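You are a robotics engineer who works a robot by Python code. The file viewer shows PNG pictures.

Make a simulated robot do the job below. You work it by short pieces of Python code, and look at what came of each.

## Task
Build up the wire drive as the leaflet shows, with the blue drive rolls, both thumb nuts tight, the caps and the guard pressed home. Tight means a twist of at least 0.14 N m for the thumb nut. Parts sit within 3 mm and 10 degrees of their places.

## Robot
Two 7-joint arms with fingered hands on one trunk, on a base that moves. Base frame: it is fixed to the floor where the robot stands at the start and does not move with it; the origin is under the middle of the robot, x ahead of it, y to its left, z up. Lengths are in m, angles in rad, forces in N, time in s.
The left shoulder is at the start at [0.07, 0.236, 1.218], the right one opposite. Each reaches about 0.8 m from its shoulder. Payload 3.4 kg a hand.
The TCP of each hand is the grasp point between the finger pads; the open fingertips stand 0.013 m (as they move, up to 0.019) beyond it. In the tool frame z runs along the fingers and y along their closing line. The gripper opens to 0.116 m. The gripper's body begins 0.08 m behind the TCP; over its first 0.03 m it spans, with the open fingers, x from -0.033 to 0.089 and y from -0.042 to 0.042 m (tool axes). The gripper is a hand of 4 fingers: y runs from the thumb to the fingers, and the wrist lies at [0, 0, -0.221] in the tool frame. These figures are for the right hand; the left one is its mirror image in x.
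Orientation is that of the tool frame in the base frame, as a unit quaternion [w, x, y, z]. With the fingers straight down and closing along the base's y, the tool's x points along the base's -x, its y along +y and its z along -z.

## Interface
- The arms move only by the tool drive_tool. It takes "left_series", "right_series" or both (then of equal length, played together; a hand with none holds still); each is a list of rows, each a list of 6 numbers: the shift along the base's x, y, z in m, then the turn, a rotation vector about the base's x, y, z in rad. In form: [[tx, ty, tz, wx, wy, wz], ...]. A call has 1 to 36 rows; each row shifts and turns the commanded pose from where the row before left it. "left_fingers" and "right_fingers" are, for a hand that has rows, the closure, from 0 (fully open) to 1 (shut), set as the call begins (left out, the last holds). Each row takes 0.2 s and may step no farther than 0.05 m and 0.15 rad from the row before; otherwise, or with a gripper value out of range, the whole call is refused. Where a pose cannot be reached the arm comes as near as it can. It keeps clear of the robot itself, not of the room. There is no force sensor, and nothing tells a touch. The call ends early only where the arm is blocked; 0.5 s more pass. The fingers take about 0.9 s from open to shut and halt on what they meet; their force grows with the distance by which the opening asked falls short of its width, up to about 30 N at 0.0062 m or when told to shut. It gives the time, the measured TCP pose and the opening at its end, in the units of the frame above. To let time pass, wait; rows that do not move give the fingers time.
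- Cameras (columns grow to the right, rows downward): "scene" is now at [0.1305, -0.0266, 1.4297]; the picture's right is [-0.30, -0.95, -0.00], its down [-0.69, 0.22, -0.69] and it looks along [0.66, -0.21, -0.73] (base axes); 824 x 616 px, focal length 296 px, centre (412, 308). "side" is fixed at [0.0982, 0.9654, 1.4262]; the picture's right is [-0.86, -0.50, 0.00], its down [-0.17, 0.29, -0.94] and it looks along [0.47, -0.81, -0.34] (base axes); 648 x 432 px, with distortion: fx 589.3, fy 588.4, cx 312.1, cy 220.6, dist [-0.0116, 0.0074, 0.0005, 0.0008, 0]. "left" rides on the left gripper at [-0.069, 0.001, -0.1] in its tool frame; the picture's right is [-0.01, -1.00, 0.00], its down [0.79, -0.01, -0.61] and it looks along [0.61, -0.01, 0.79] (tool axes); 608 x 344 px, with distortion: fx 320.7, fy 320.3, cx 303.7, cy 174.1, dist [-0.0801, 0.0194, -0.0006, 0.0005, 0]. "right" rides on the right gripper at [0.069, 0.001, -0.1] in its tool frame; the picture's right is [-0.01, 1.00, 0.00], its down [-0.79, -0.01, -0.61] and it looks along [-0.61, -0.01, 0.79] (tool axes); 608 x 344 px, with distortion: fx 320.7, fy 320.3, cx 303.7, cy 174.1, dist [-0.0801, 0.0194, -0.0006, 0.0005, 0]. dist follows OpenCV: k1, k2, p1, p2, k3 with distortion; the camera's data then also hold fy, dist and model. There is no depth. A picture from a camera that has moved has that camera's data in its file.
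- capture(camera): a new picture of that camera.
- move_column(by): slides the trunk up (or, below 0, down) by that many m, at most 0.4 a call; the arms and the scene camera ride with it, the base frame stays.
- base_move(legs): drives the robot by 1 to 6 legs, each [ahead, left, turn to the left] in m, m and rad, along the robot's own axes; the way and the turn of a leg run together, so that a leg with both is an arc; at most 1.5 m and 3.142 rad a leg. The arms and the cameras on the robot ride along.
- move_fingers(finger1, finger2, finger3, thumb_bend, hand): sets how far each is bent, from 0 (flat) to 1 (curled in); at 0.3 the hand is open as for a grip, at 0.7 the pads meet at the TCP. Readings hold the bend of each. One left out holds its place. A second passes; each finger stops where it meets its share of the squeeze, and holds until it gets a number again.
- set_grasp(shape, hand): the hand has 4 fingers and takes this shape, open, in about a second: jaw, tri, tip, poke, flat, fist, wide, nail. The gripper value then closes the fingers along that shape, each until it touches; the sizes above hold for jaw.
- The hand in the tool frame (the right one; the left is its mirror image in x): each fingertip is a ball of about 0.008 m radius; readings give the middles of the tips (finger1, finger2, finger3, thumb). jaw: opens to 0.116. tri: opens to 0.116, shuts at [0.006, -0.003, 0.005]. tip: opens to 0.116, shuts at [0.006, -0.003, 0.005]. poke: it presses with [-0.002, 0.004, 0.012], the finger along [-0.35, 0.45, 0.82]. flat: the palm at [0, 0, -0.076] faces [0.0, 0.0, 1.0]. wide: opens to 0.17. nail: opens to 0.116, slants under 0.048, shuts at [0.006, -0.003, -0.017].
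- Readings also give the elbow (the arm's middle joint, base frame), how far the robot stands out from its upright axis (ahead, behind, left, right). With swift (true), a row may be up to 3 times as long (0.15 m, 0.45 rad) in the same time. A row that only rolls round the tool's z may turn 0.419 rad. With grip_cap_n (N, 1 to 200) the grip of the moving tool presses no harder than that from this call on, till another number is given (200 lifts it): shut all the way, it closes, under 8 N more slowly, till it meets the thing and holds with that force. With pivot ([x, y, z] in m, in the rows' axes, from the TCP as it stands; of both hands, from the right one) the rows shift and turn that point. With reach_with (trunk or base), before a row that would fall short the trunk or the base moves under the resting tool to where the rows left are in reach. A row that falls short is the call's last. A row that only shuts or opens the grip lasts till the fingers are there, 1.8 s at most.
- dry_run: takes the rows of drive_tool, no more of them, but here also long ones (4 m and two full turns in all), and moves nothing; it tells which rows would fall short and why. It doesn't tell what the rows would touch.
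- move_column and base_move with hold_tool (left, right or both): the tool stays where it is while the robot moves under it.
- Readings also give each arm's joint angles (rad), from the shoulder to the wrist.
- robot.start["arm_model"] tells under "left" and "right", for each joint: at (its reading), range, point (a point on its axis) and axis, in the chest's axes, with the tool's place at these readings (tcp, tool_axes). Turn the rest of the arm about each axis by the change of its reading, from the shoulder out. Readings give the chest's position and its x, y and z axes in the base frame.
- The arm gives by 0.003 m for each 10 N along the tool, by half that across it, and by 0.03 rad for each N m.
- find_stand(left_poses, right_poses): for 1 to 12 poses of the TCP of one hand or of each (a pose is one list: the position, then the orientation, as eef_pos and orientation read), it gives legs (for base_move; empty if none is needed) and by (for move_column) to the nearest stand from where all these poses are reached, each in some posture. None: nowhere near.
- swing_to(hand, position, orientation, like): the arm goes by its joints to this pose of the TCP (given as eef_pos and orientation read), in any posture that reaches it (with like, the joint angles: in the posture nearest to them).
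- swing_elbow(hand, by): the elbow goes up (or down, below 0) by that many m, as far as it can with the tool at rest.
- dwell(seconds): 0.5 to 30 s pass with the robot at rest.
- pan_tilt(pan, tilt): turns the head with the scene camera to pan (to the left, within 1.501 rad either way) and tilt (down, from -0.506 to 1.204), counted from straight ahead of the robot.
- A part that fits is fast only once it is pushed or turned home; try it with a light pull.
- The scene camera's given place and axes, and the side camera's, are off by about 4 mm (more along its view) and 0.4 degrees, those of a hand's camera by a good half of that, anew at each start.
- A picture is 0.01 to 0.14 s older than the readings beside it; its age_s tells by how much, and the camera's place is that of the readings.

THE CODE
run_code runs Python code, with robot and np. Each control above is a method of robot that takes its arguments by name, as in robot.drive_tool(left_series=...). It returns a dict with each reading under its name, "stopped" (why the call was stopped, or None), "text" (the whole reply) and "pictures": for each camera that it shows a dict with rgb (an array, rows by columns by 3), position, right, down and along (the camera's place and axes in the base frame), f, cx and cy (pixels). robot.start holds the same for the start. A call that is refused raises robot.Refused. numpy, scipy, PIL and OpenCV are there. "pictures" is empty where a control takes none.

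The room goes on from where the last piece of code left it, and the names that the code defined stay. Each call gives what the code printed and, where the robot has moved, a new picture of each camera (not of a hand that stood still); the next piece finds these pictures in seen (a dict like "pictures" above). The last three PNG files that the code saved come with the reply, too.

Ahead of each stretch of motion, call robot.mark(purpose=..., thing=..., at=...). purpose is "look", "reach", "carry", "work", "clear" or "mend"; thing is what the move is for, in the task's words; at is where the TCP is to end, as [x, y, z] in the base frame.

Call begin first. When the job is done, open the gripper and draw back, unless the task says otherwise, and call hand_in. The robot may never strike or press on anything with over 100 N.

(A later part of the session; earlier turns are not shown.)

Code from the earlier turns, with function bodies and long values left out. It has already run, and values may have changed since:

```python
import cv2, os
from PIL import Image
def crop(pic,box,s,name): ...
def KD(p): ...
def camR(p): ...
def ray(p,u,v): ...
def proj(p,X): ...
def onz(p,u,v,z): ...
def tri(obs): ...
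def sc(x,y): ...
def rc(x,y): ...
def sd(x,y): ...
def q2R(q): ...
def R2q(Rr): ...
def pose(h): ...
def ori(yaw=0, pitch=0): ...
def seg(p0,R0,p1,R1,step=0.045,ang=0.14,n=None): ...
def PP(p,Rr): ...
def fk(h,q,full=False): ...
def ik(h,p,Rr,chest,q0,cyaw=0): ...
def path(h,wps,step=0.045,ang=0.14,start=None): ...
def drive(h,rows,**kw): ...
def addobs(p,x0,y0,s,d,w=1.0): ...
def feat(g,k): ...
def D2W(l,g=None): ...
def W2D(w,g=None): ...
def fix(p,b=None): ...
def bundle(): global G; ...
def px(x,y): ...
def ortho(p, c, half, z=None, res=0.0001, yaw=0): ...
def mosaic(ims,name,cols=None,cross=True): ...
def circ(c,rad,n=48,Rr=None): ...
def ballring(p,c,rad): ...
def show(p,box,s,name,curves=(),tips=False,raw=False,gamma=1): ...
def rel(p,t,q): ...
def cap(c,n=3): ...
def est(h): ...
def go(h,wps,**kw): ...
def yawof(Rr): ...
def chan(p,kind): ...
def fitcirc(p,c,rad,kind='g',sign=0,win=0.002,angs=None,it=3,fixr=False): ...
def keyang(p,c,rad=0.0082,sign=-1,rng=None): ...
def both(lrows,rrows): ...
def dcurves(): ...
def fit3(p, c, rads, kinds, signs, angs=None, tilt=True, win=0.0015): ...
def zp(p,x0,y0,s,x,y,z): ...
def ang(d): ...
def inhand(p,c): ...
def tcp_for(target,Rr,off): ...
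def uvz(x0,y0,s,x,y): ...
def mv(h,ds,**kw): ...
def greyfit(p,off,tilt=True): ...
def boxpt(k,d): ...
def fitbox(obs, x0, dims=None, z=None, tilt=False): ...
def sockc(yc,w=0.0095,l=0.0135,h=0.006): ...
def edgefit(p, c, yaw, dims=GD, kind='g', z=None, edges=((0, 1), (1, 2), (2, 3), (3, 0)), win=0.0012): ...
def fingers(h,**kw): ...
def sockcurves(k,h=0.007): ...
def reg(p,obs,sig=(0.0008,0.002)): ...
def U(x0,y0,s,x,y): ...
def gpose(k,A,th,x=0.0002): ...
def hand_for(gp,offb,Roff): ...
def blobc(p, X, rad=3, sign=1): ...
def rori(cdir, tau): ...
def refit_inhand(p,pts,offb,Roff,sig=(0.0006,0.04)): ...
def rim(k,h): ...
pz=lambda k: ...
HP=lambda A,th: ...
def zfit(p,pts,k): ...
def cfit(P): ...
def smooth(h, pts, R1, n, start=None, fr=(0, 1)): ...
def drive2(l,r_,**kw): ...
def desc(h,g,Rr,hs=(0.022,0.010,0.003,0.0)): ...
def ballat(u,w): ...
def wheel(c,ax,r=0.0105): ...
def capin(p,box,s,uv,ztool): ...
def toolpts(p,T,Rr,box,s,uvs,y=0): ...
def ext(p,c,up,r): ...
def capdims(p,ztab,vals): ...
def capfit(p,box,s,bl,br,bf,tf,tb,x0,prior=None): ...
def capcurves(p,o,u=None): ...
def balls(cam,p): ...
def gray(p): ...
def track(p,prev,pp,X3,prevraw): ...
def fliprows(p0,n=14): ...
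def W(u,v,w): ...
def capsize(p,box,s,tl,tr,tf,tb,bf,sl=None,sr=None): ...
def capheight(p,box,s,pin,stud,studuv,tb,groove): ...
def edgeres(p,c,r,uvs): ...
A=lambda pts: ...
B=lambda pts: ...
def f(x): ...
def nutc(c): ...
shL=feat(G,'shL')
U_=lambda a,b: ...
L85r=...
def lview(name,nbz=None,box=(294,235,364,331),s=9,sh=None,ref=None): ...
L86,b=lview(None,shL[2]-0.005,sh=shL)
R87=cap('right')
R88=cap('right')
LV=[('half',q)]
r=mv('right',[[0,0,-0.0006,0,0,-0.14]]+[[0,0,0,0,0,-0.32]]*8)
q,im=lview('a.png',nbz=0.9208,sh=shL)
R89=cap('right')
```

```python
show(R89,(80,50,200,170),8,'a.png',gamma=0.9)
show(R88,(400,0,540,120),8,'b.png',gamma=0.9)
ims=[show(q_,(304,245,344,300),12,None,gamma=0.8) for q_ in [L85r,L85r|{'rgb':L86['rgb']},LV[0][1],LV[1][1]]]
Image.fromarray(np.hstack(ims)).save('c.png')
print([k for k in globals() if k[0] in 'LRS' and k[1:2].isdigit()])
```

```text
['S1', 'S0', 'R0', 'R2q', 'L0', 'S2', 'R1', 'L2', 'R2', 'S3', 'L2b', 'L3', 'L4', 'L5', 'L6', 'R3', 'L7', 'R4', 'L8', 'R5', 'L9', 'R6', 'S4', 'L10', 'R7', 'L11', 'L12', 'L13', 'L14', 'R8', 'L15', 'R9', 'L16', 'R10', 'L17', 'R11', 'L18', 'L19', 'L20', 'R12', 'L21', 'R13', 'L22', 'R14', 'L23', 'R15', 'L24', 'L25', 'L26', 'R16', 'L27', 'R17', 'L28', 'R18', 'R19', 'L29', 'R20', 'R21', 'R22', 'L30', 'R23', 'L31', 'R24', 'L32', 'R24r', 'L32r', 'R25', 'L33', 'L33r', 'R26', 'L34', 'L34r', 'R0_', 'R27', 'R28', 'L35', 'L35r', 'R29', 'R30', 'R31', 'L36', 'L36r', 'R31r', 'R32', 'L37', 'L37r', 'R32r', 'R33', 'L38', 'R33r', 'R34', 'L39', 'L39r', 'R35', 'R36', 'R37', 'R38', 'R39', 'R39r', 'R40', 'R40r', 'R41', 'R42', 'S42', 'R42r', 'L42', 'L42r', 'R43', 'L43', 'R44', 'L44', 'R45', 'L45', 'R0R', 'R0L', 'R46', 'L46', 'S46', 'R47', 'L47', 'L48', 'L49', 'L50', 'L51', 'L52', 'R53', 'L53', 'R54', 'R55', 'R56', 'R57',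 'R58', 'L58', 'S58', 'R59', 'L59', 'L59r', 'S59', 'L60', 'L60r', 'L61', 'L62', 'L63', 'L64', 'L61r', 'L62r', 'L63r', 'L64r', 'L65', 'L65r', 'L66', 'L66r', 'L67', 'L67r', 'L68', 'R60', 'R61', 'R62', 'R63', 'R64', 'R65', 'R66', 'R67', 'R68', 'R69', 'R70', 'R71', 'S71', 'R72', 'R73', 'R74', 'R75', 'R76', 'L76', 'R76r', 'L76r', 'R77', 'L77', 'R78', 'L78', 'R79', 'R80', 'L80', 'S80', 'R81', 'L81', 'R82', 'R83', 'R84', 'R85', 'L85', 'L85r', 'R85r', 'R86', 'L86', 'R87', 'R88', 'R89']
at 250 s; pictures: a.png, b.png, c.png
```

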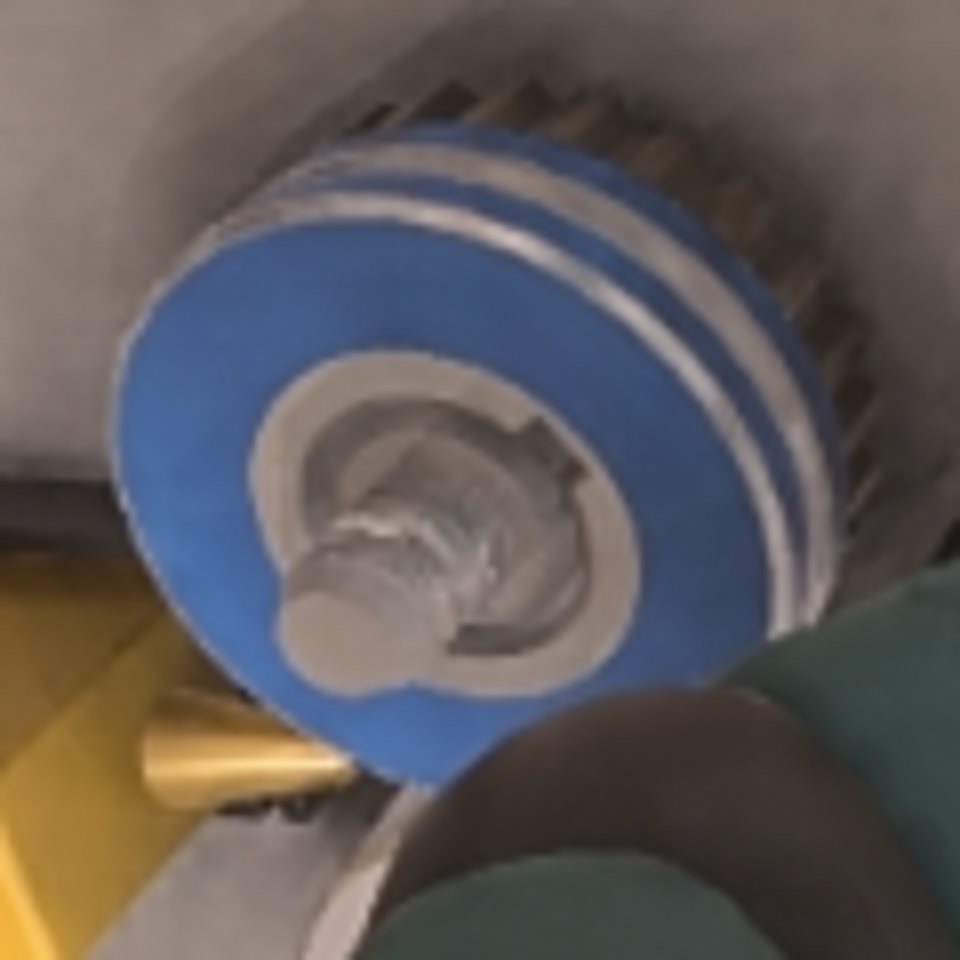

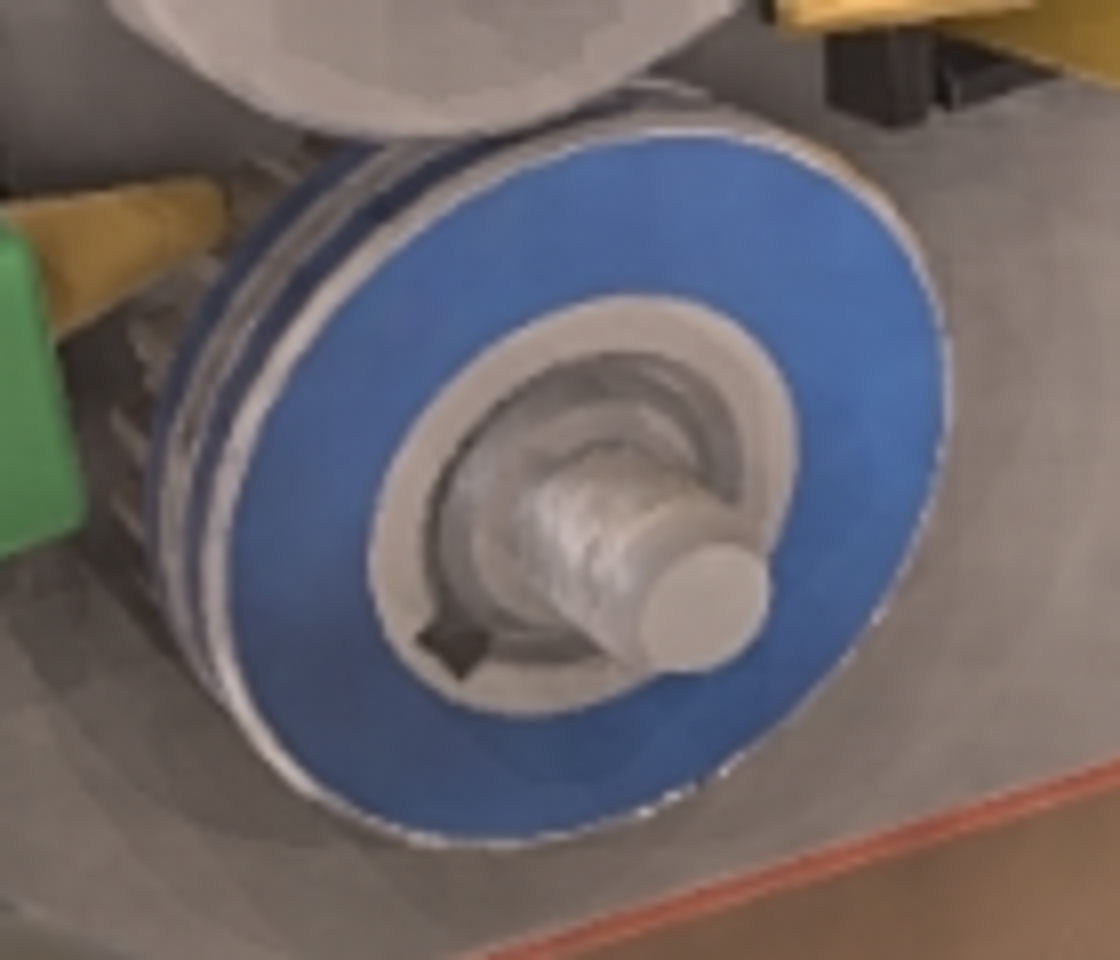

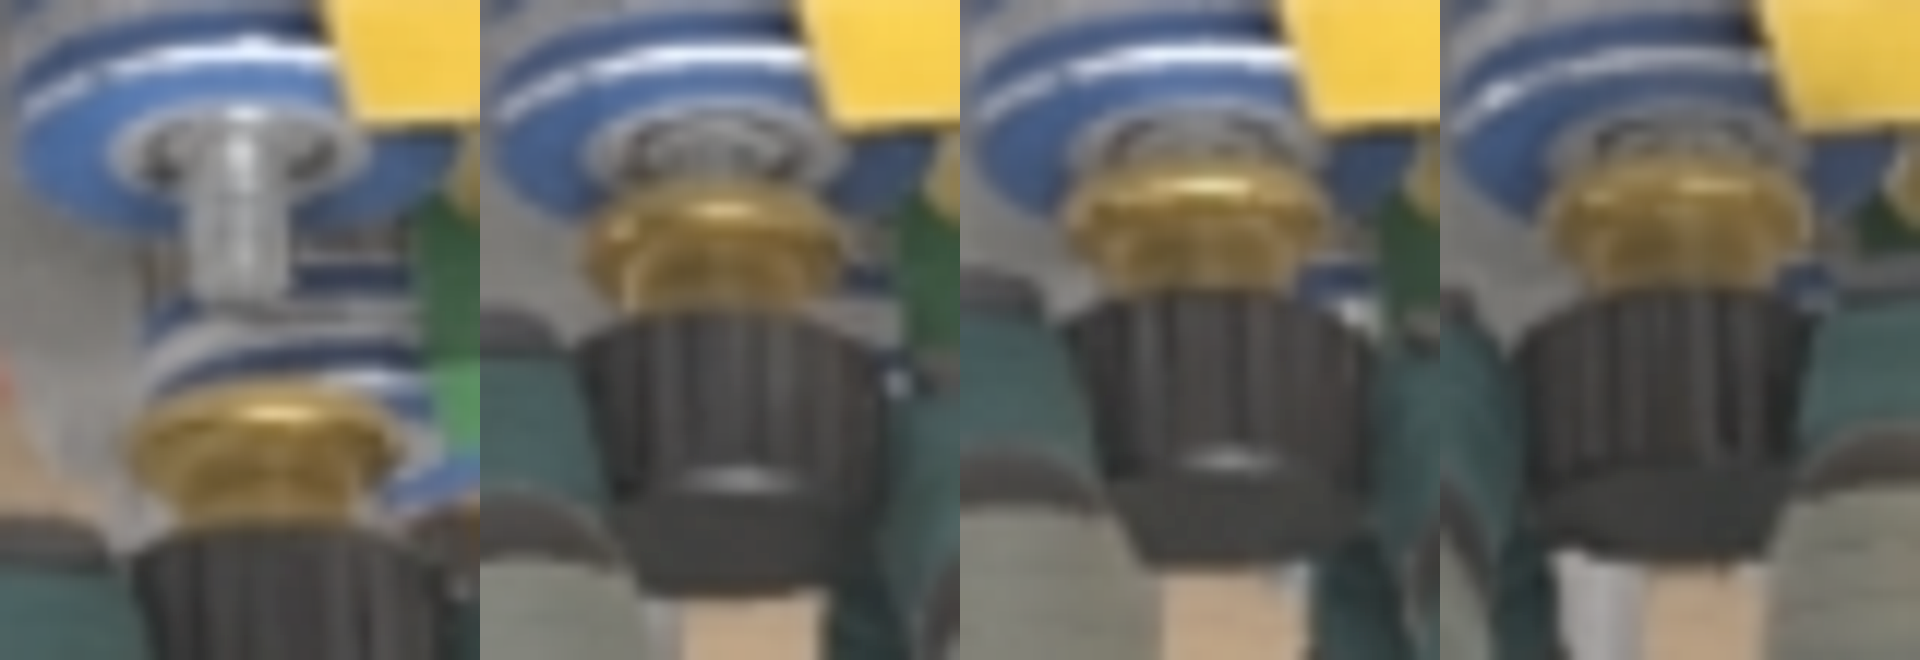

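```python
def shift(a,b,box,mode=cv2.MOTION_TRANSLATION,ch=None,init=(0,0)):
    def g(x):
        x=x.astype(np.float32)
        y=x.mean(2) if ch is None else ch(x)
        return cv2.resize(y,None,fx=4,fy=4,interpolation=cv2.INTER_CUBIC)
    A,B=g(a),g(b); x0,y0,x1,y1=[4*v for v in box]
    T=A[y0:y1,x0:x1]; m=40
    S_=B[y0-m:y1+m,x0-m:x1+m]
    res=cv2.matchTemplate(S_,T,cv2.TM_CCOEFF_NORMED); _,mx,_,loc=cv2.minMaxLoc(res)
    i,j=loc
    def sub(v): 
        return 0.5*(v[0]-v[2])/(v[0]-2*v[1]+v[2]) if len(v)==3 else 0
    dx=i+sub(res[j,i-1:i+2]); dy=j+sub(res[j-1:j+2,i])
    return np.round([(dx-m)/4,(dy-m)/4,mx],2)
yel=lambda x:(x[...,0]+x[...,1])/2-x[...,2]
chroma=lambda x:((x[...,0]+x[...,1])/2-x[...,2])/(x.mean(2)+10)
def nuth(rgb,ref=None):
    ref=L86['rgb'] if ref is None else ref
    return shift(ref,rgb,(262,192,360,232)),shift(ref,rgb,(330,222,352,258),ch=chroma),shift(ref,rgb,(316,256,332,274),ch=chroma)
for n,q_ in LV: print(n,*nuth(q_['rgb']))
print(proj(fix(L85r),np.array([[*shL[:2],0.92],[*shL[:2],0.921]])))
```

```text
half [ 0.15 -0.    1.  ] [ 0.11 -0.05  1.  ] [ 0.07 -1.85  0.97]
full [0.22 0.27 0.99] [0.   0.07 0.99] [ 0.26 -2.12  0.97]
[[323.3381 261.9631]
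 [323.3796 262.9702]]
at 250 s; pictures: none, as the robot has not moved
```

```python
robot.mark(purpose="work",thing="first thumb nut: open, roll the wrist back for the next stroke",at=[0.5903,-0.1534,0.9408])
r=mv('right',[[0,0,0,0,0,0],[0,0,0.004,0,0,0.14]]+[[0,0,0,0,0,0.415]]*13+[[0,0,-0.0033,0,0,0.14]],right_fingers=0.84)
print(r['right_fingertips'], r["right joints allow a turn about the tool's z of"])
q,im=lview('a.png',nbz=0.9205,sh=shL); LV.append(('open1',q)); print(*nuth(q['rgb']))
R90=cap('right'); show(R90,(220,60,400,240),5,'b.png',gamma=0.7,curves=[circ(np.r_[shL[:2],0.944],0.013)])
print(R90['tcp'])
```

```text
right stopped None t 254.7 pos [ 0.5896 -0.1535  0.9413] rot [  0.35  -0.23 -31.21] w 0.0175 q [1.33, 0.812, -1.539, 2.274, -1.796, 1.564, -2.7]
[[0.0187, 0.0165, 0.0054], [-0.0191, 0.0176, 0.0038], [-0.0188, -0.0173, 0.0045], [0.018, -0.0172, 0.0049]] [5.76, -0.175]
[ 0.16 -0.12  0.99] [ 0.24 -0.16  1.  ] [ 1.39 -2.65  0.91]
[ 0.5894 -0.1536  0.9414]
at 255 s; pictures: scene, right, side, a.png, b.png
```

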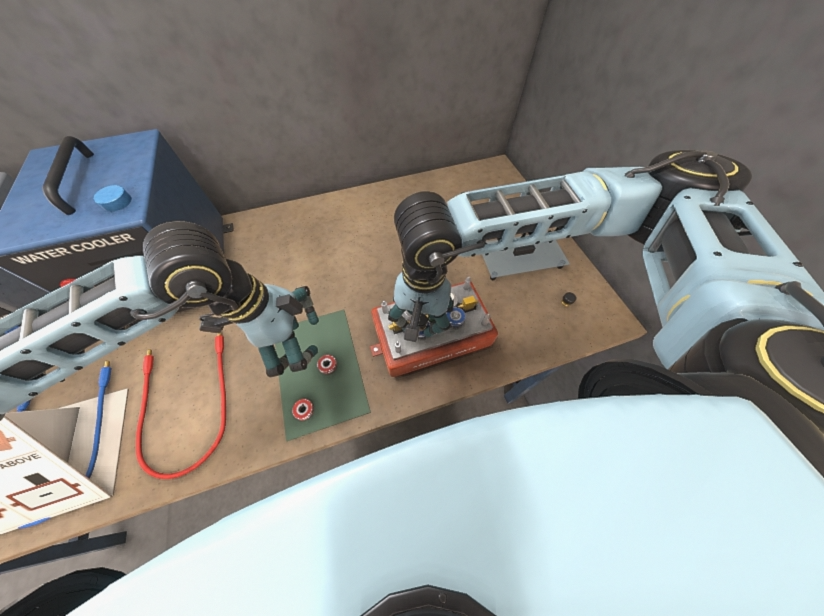

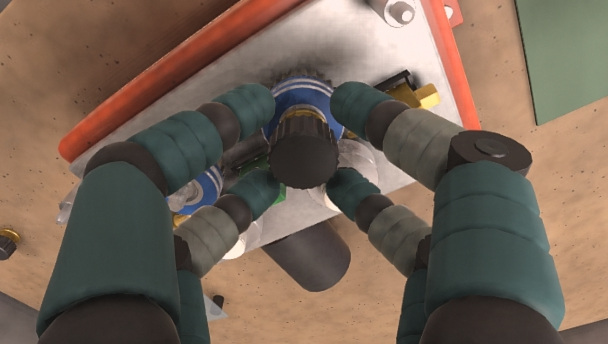

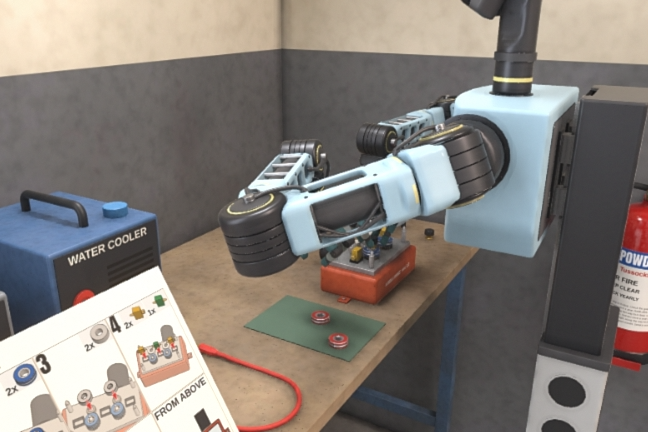

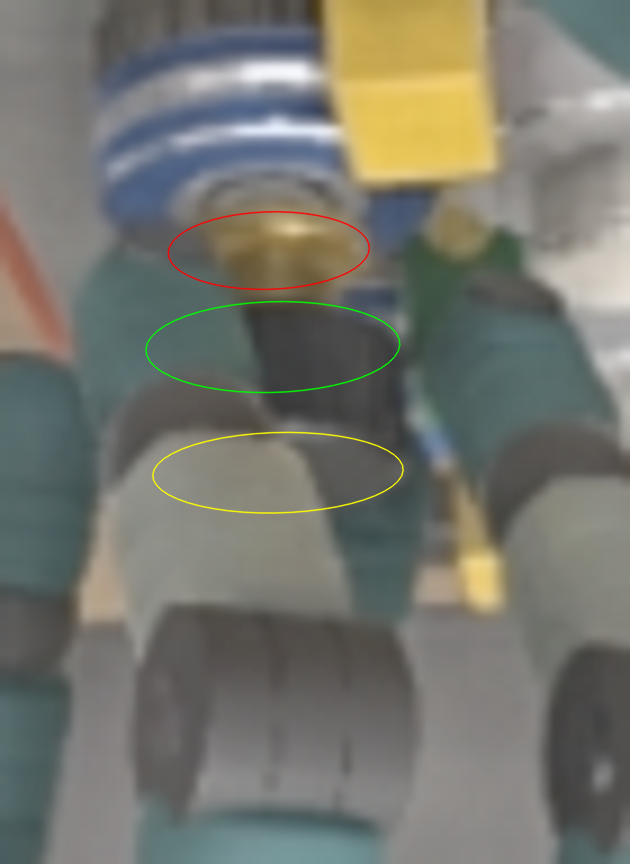

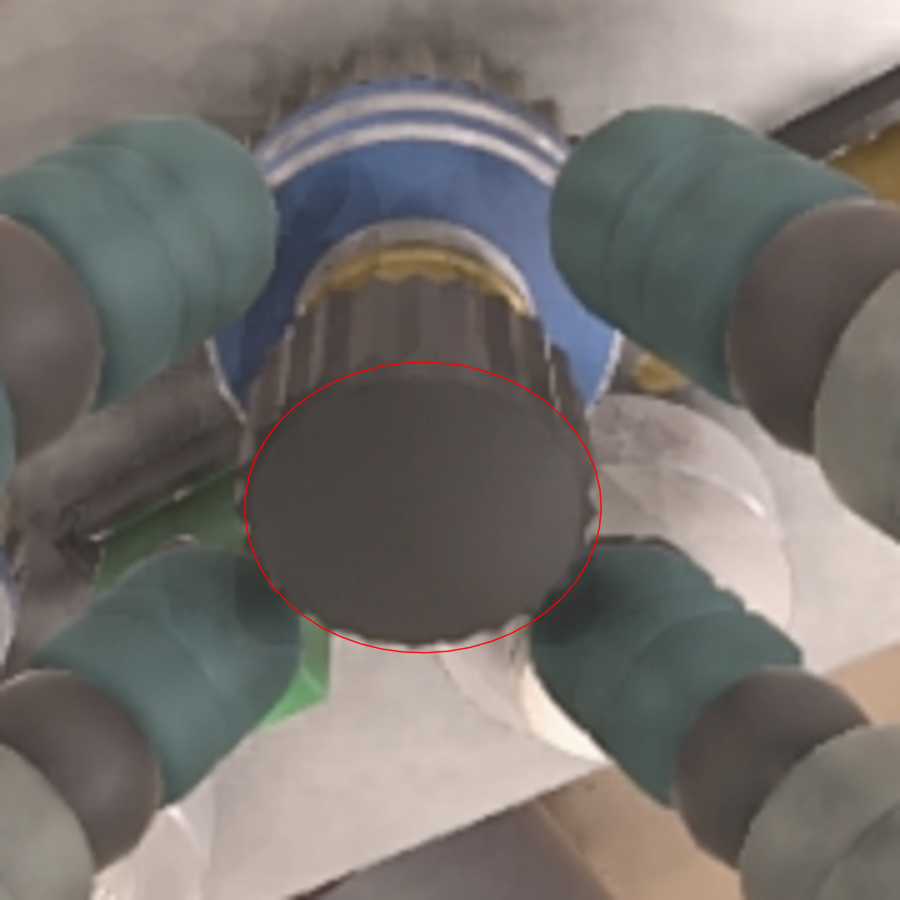

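```python
robot.mark(purpose="work",thing="first thumb nut: second clockwise stroke",at=[0.5900,-0.1534,0.9408])
r=mv('right',[[0,0,0,0,0,0]],right_fingers=1.0,grip_cap_n=30)
print(r['right_fingertips'],r['right_bend'])
R91=cap('right'); a=show(R91,(220,60,400,240),5,None,gamma=0.7)
r=mv('right',[[0,0,-0.0004,0,0,-0.14]]+[[0,0,0,0,0,-0.39]]*14)
print(r['right_fingertips'],r['right_bend'], r["right joints allow a turn about the tool's z of"])
q,im=lview('a.png',nbz=0.9205,sh=shL); LV.append(('s2',q)); print(*nuth(q['rgb']))
R92=cap('right'); b=show(R92,(220,60,400,240),5,None,gamma=0.7)
Image.fromarray(np.hstack([a,b])).save('b.png')
print(R92['tcp'])
```

```text
right stopped None t 255.9 pos [ 0.5884 -0.1538  0.9411] rot [  0.35  -0.23 -31.32] w 0.0001 q [1.33, 0.812, -1.539, 2.274, -1.796, 1.564, -2.698]
[[0.0187, 0.0057, 0.0041], [-0.0198, 0.0061, 0.0027], [-0.0193, -0.0048, 0.0033], [0.0183, -0.004, 0.0044]] [0.71, 0.71, 0.72, 0.7]
right stopped None t 259.6 pos [ 0.5915 -0.1529  0.9412] rot [0.   0.   7.68] w 0.0001 q [0.902, 0.735, -1.127, 2.267, -1.974, 1.84, 2.808]
[[0.0187, 0.0057, 0.0041], [-0.0185, 0.005, 0.0032], [-0.0193, -0.0048, 0.0033], [0.0192, -0.0027, 0.0038]] [0.71, 0.72, 0.72, 0.7] [0.175, -5.934]
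[ 0.17 -0.15  0.99] [-0.09 -0.23  0.99] [-0.09 -3.33  0.95]
[ 0.5916 -0.1542  0.9413]
at 260 s; pictures: scene, right, side, a.png, b.png
```

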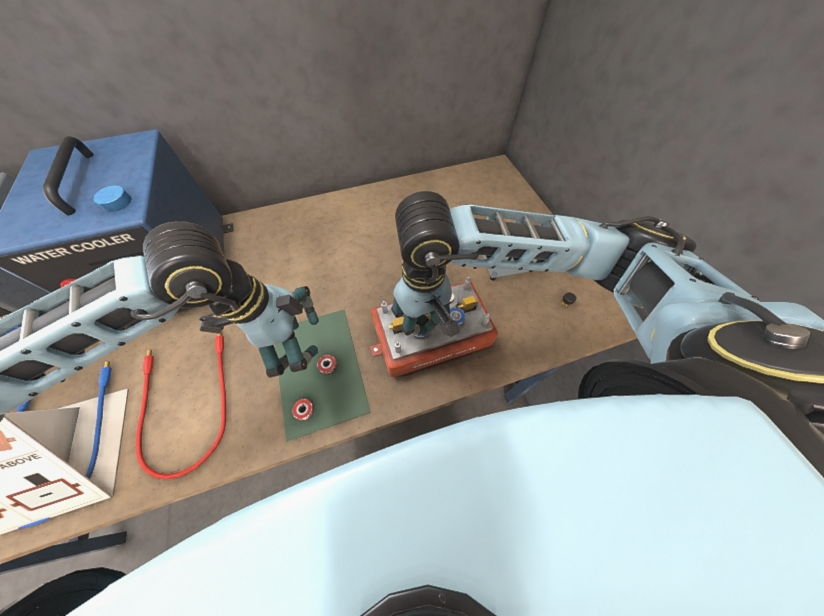

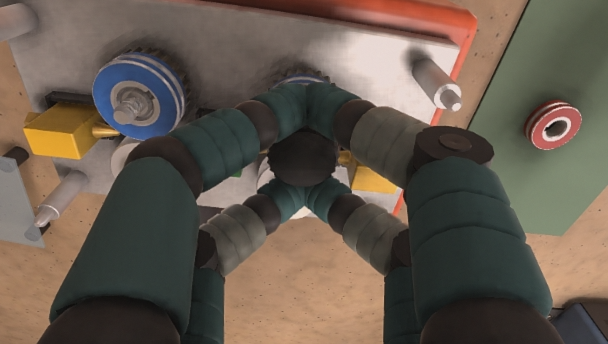

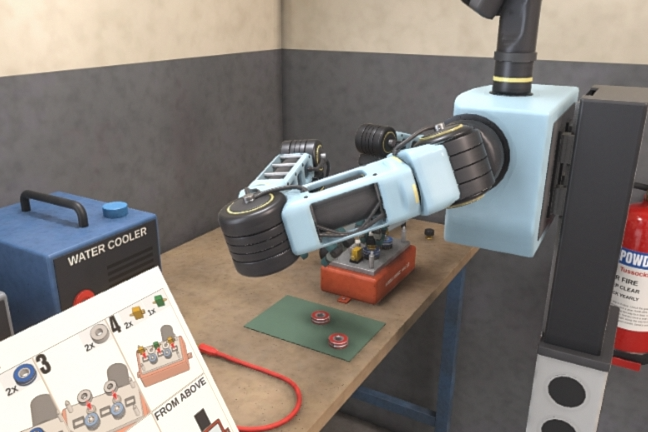

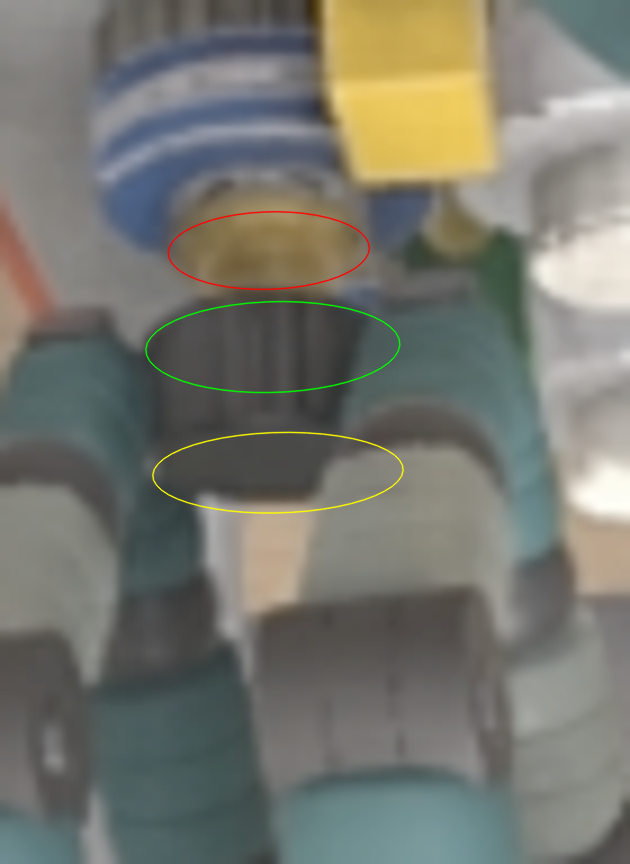

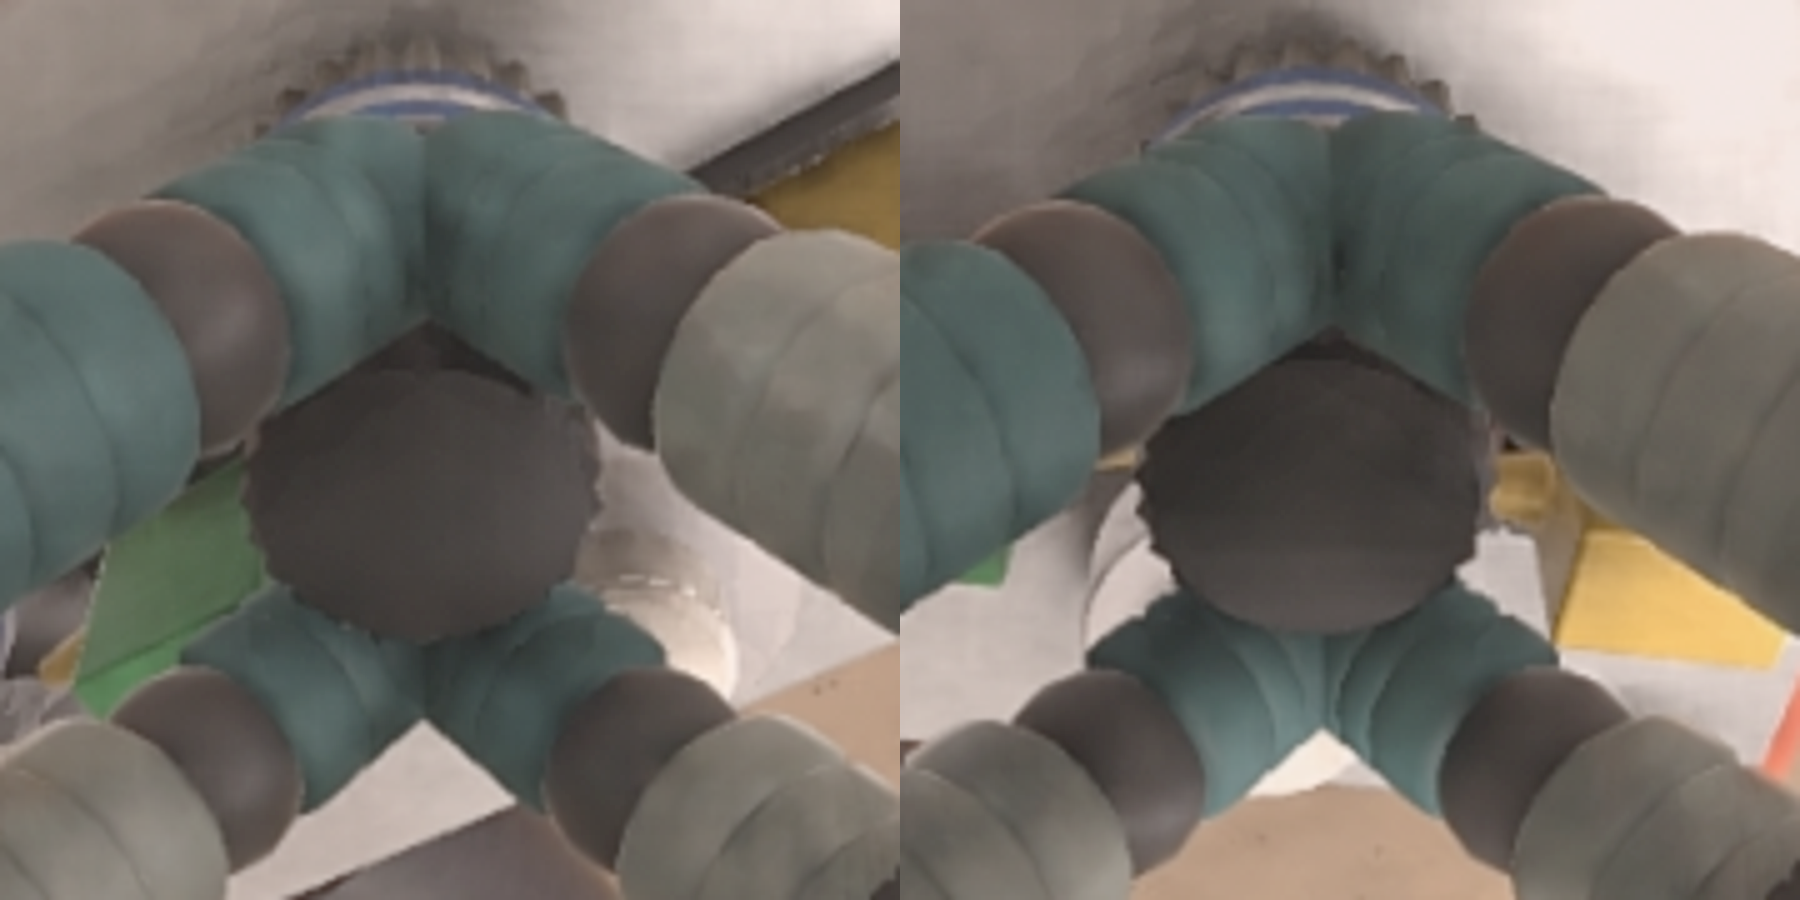

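```python
def edgey(rgb,x0,x1,y0,y1):
    g=rgb[y0:y1,x0:x1].astype(float).mean((1,2)); lo=g[:3].mean(); hi=g[-3:].mean()
    return y0+np.sum(1-np.clip((g-lo)/(hi-lo),0,1))-0.5
def hgt(rgb):
    return round(edgey(rgb,322,327,283,298)-shift(L86['rgb'],rgb,(330,222,352,258),ch=chroma)[1],2)
for n,q_ in LV: print(n,hgt(q_['rgb']))
def back(dz=0.0,lift=0.004):
    return mv('right',[[0,0,0,0,0,0],[0,0,lift,0,0,0.14]]+[[0,0,0,0,0,0.41]]*13+[[0,0,-lift+dz,0,0,0.13]],right_fingers=0.84)
def stroke(dz=0.0):
    return mv('right',[[0,0,0,0,0,0],[0,0,dz,0,0,-0.14]]+[[0,0,0,0,0,-0.39]]*14,right_fingers=1.0,grip_cap_n=30)
robot.mark(purpose="work",thing="first thumb nut: roll back open, third clockwise stroke",at=[0.5903,-0.1534,0.9405])
back(); r=stroke()
print(r['right_fingertips'],r['right_bend'])
q,im=lview('a.png',nbz=0.9145,sh=shL); LV.append(('s3',q)); print(hgt(q['rgb']))
R93=cap('right'); b=show(R93,(220,60,400,240),5,'b.png',gamma=0.7)
```

```text
half 292.2
full 292.01
open1 284.54
s2 290.77
right stopped None t 263.9 pos [ 0.5895 -0.1536  0.9414] rot [ -0.12   0.12 -31.32] w 0.0188 q [1.314, 0.808, -1.536, 2.269, -1.805, 1.567, -2.704]
right stopped None t 268.3 pos [ 0.5906 -0.1526  0.9411] rot [ 0.11 -0.34  7.8 ] w 0.0001 q [0.897, 0.735, -1.121, 2.274, -1.981, 1.841, 2.81]
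[[0.0191, 0.006, 0.0028], [-0.0196, 0.005, 0.0036], [-0.019, -0.0038, 0.0038], [0.0192, -0.0046, 0.0028]] [0.72, 0.71, 0.72, 0.73]
289.71
at 268 s; pictures: scene, side, a.png, b.png
```

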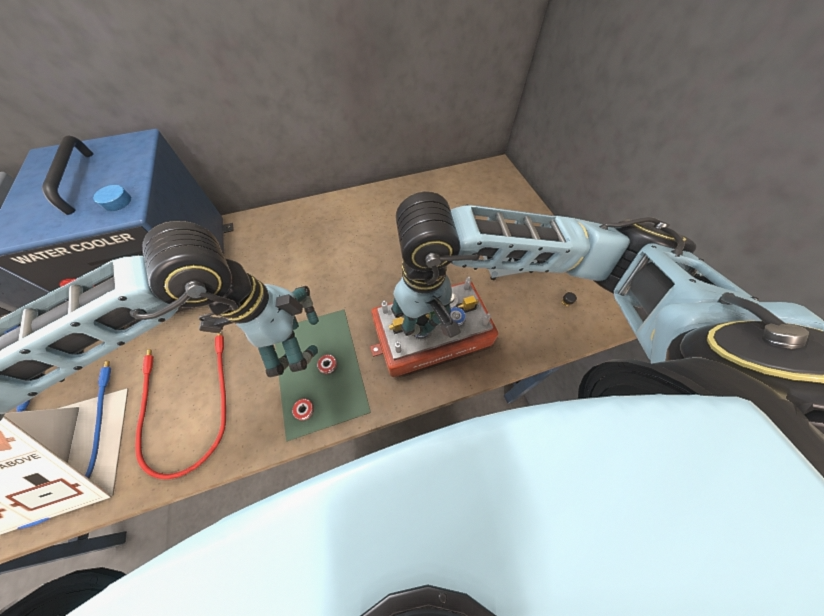

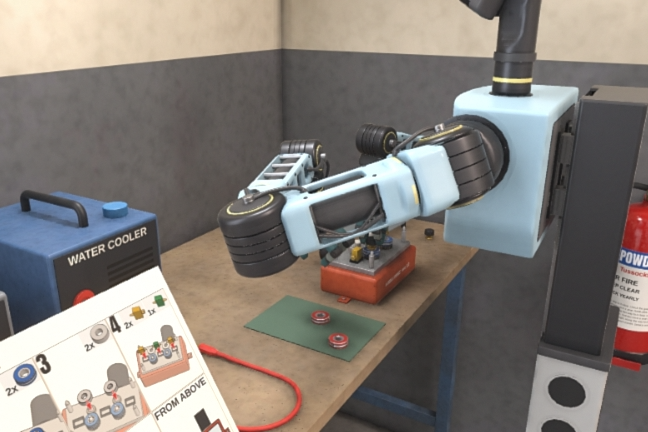

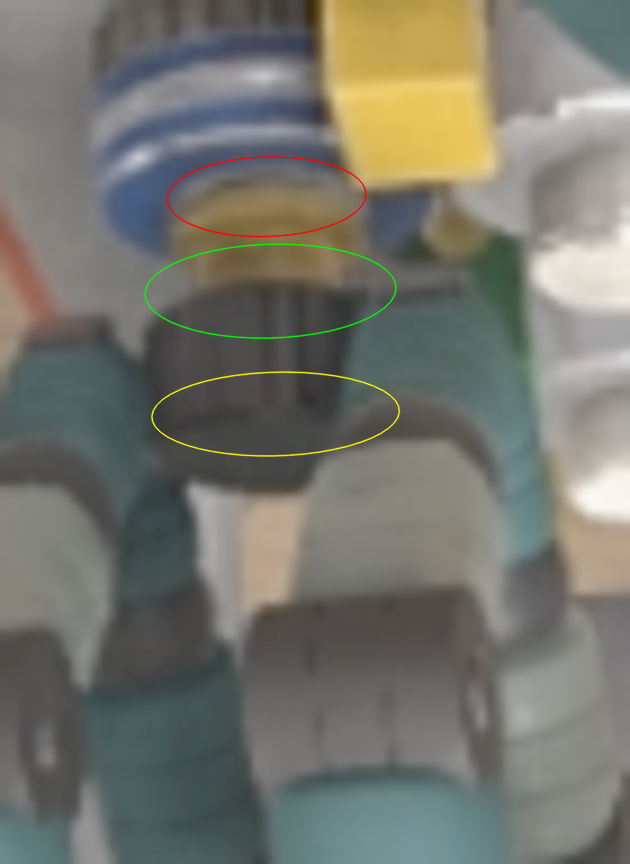

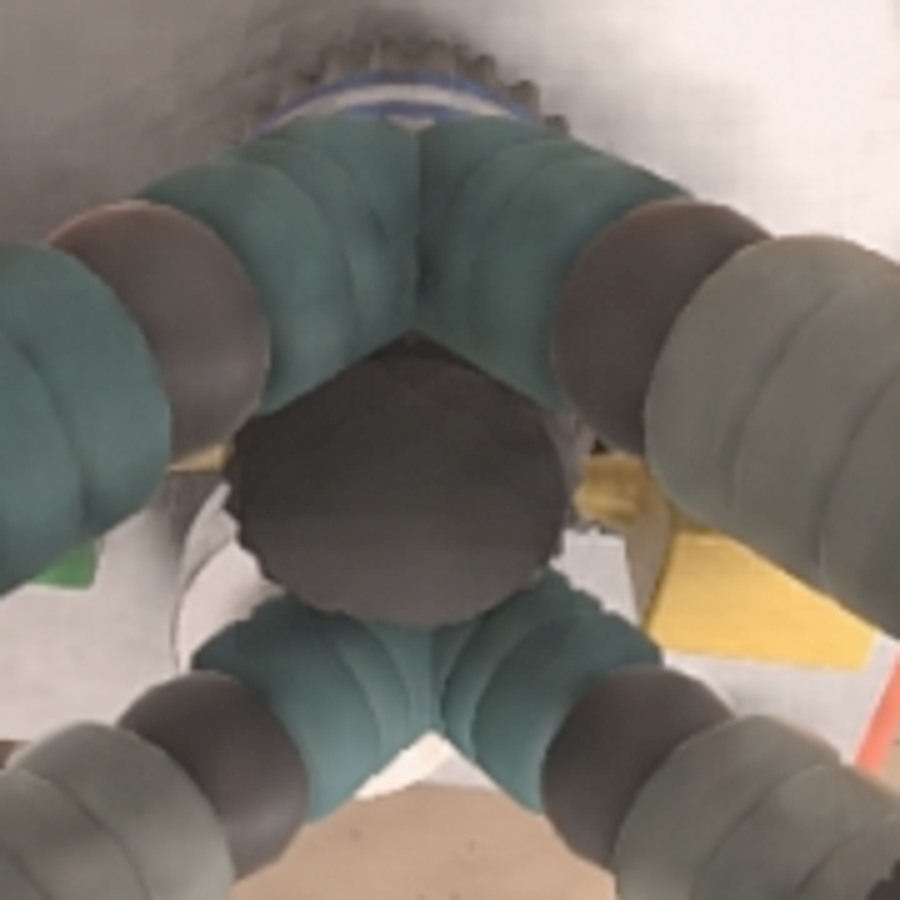

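```python
def back(dz=0.0,lift=0.004,dx=0,dy=0):
    return mv('right',[[0,0,0,0,0,0],[dx,dy,lift,0,0,0.14]]+[[0,0,0,0,0,0.41]]*13+[[0,0,-lift+dz,0,0,0.13]],right_fingers=0.84)
robot.mark(purpose="work",thing="first thumb nut: roll back open, fourth clockwise stroke",at=[0.5903,-0.1538,0.9403])
back(dz=-0.0004,dy=-0.0005); r=stroke()
print(r['right_fingertips'],r['right_bend'])
q,im=lview('a.png',nbz=None,sh=shL); LV.append(('s4',q)); print(hgt(q['rgb']))
R94=cap('right'); b=show(R94,(220,60,400,240),5,'b.png',gamma=0.7)
```

```text
right stopped None t 272.8 pos [ 0.59   -0.1539  0.9414] rot [  0.    -0.12 -31.43] w 0.0178 q [1.332, 0.812, -1.553, 2.272, -1.801, 1.559, -2.698]
right stopped None t 277.0 pos [ 0.5903 -0.155   0.9408] rot [0.   0.11 7.8 ] w 0.0002 q [0.937, 0.745, -1.157, 2.265, -1.953, 1.817, 2.819]
[[0.0189, 0.0063, 0.0046], [-0.0188, 0.0062, 0.004], [-0.0185, -0.0031, 0.0028], [0.0185, -0.0032, 0.0041]] [0.71, 0.71, 0.72, 0.7]
288.6
at 277 s; pictures: scene, side, a.png, b.png
```

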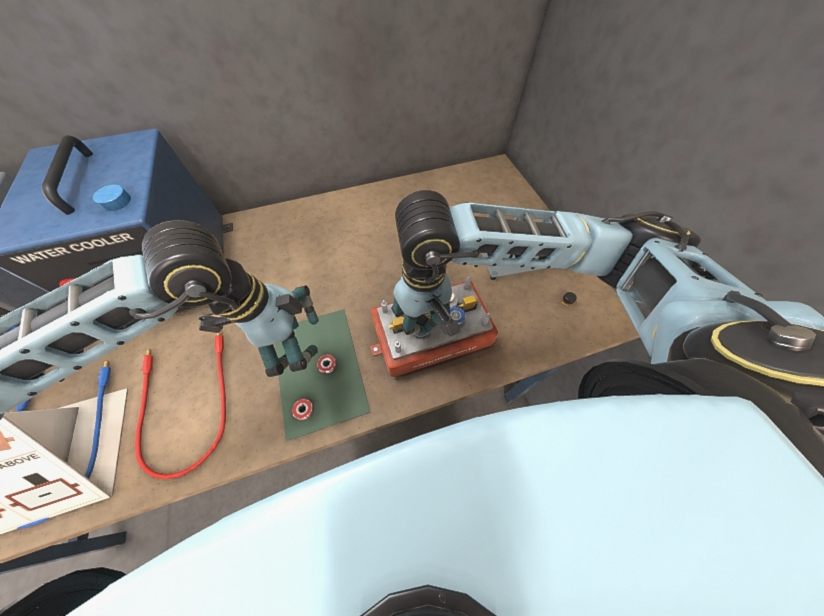

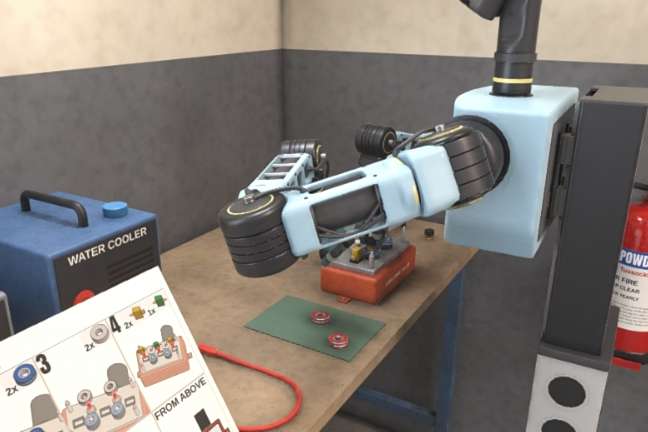

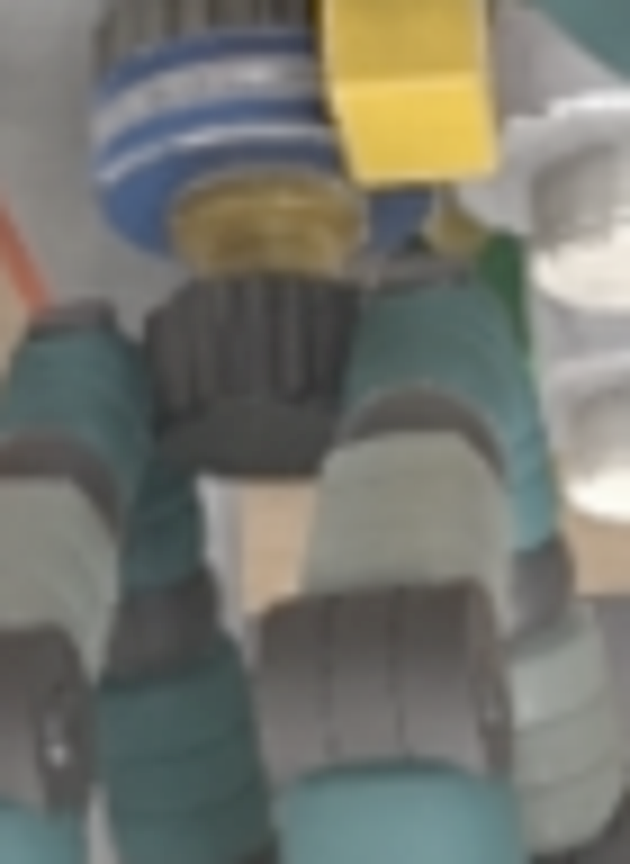

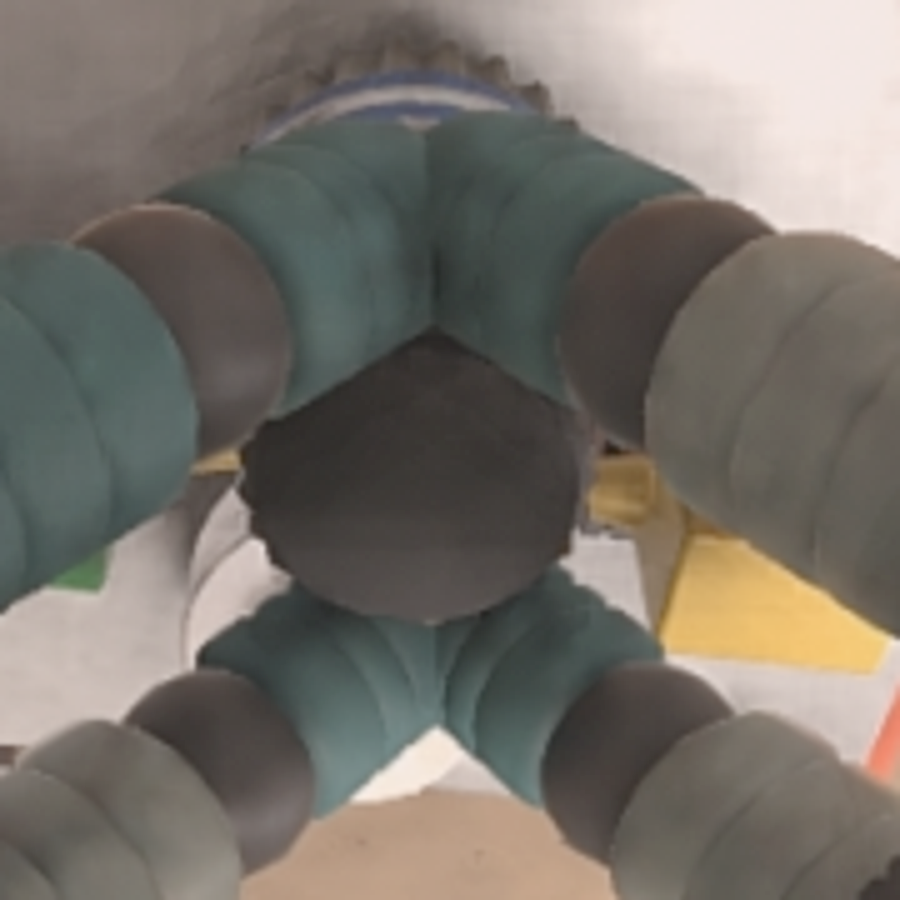

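```python
robot.mark(purpose="work",thing="first thumb nut: roll back open, fifth clockwise stroke to seat it",at=[0.5903,-0.1538,0.940])
back(dz=-0.0005)
R95o=cap('right')
r=stroke()
print(r['right_fingertips'],r['right_bend'])
q,im=lview('a.png',nbz=None,sh=shL); LV.append(('s5',q)); print(hgt(q['rgb']))
R95=cap('right'); b=show(R95,(220,60,400,240),5,'b.png',gamma=0.7)
```

```text
right stopped None t 281.5 pos [ 0.5885 -0.1542  0.9394] rot [  0.23  -0.23 -31.32] w 0.0179 q [1.328, 0.813, -1.553, 2.274, -1.808, 1.555, -2.702]
right stopped None t 285.9 pos [ 0.5905 -0.1524  0.9405] rot [ 0.   -0.11  7.45] w 0.0003 q [0.902, 0.738, -1.134, 2.269, -1.981, 1.829, 2.812]
[[0.0187, 0.0077, 0.0054], [-0.0193, 0.0061, 0.0041], [-0.019, -0.0032, 0.0023], [0.0189, -0.0039, 0.0035]] [0.71, 0.71, 0.73, 0.71]
287.85
at 286 s; pictures: scene, side, a.png, b.png
```

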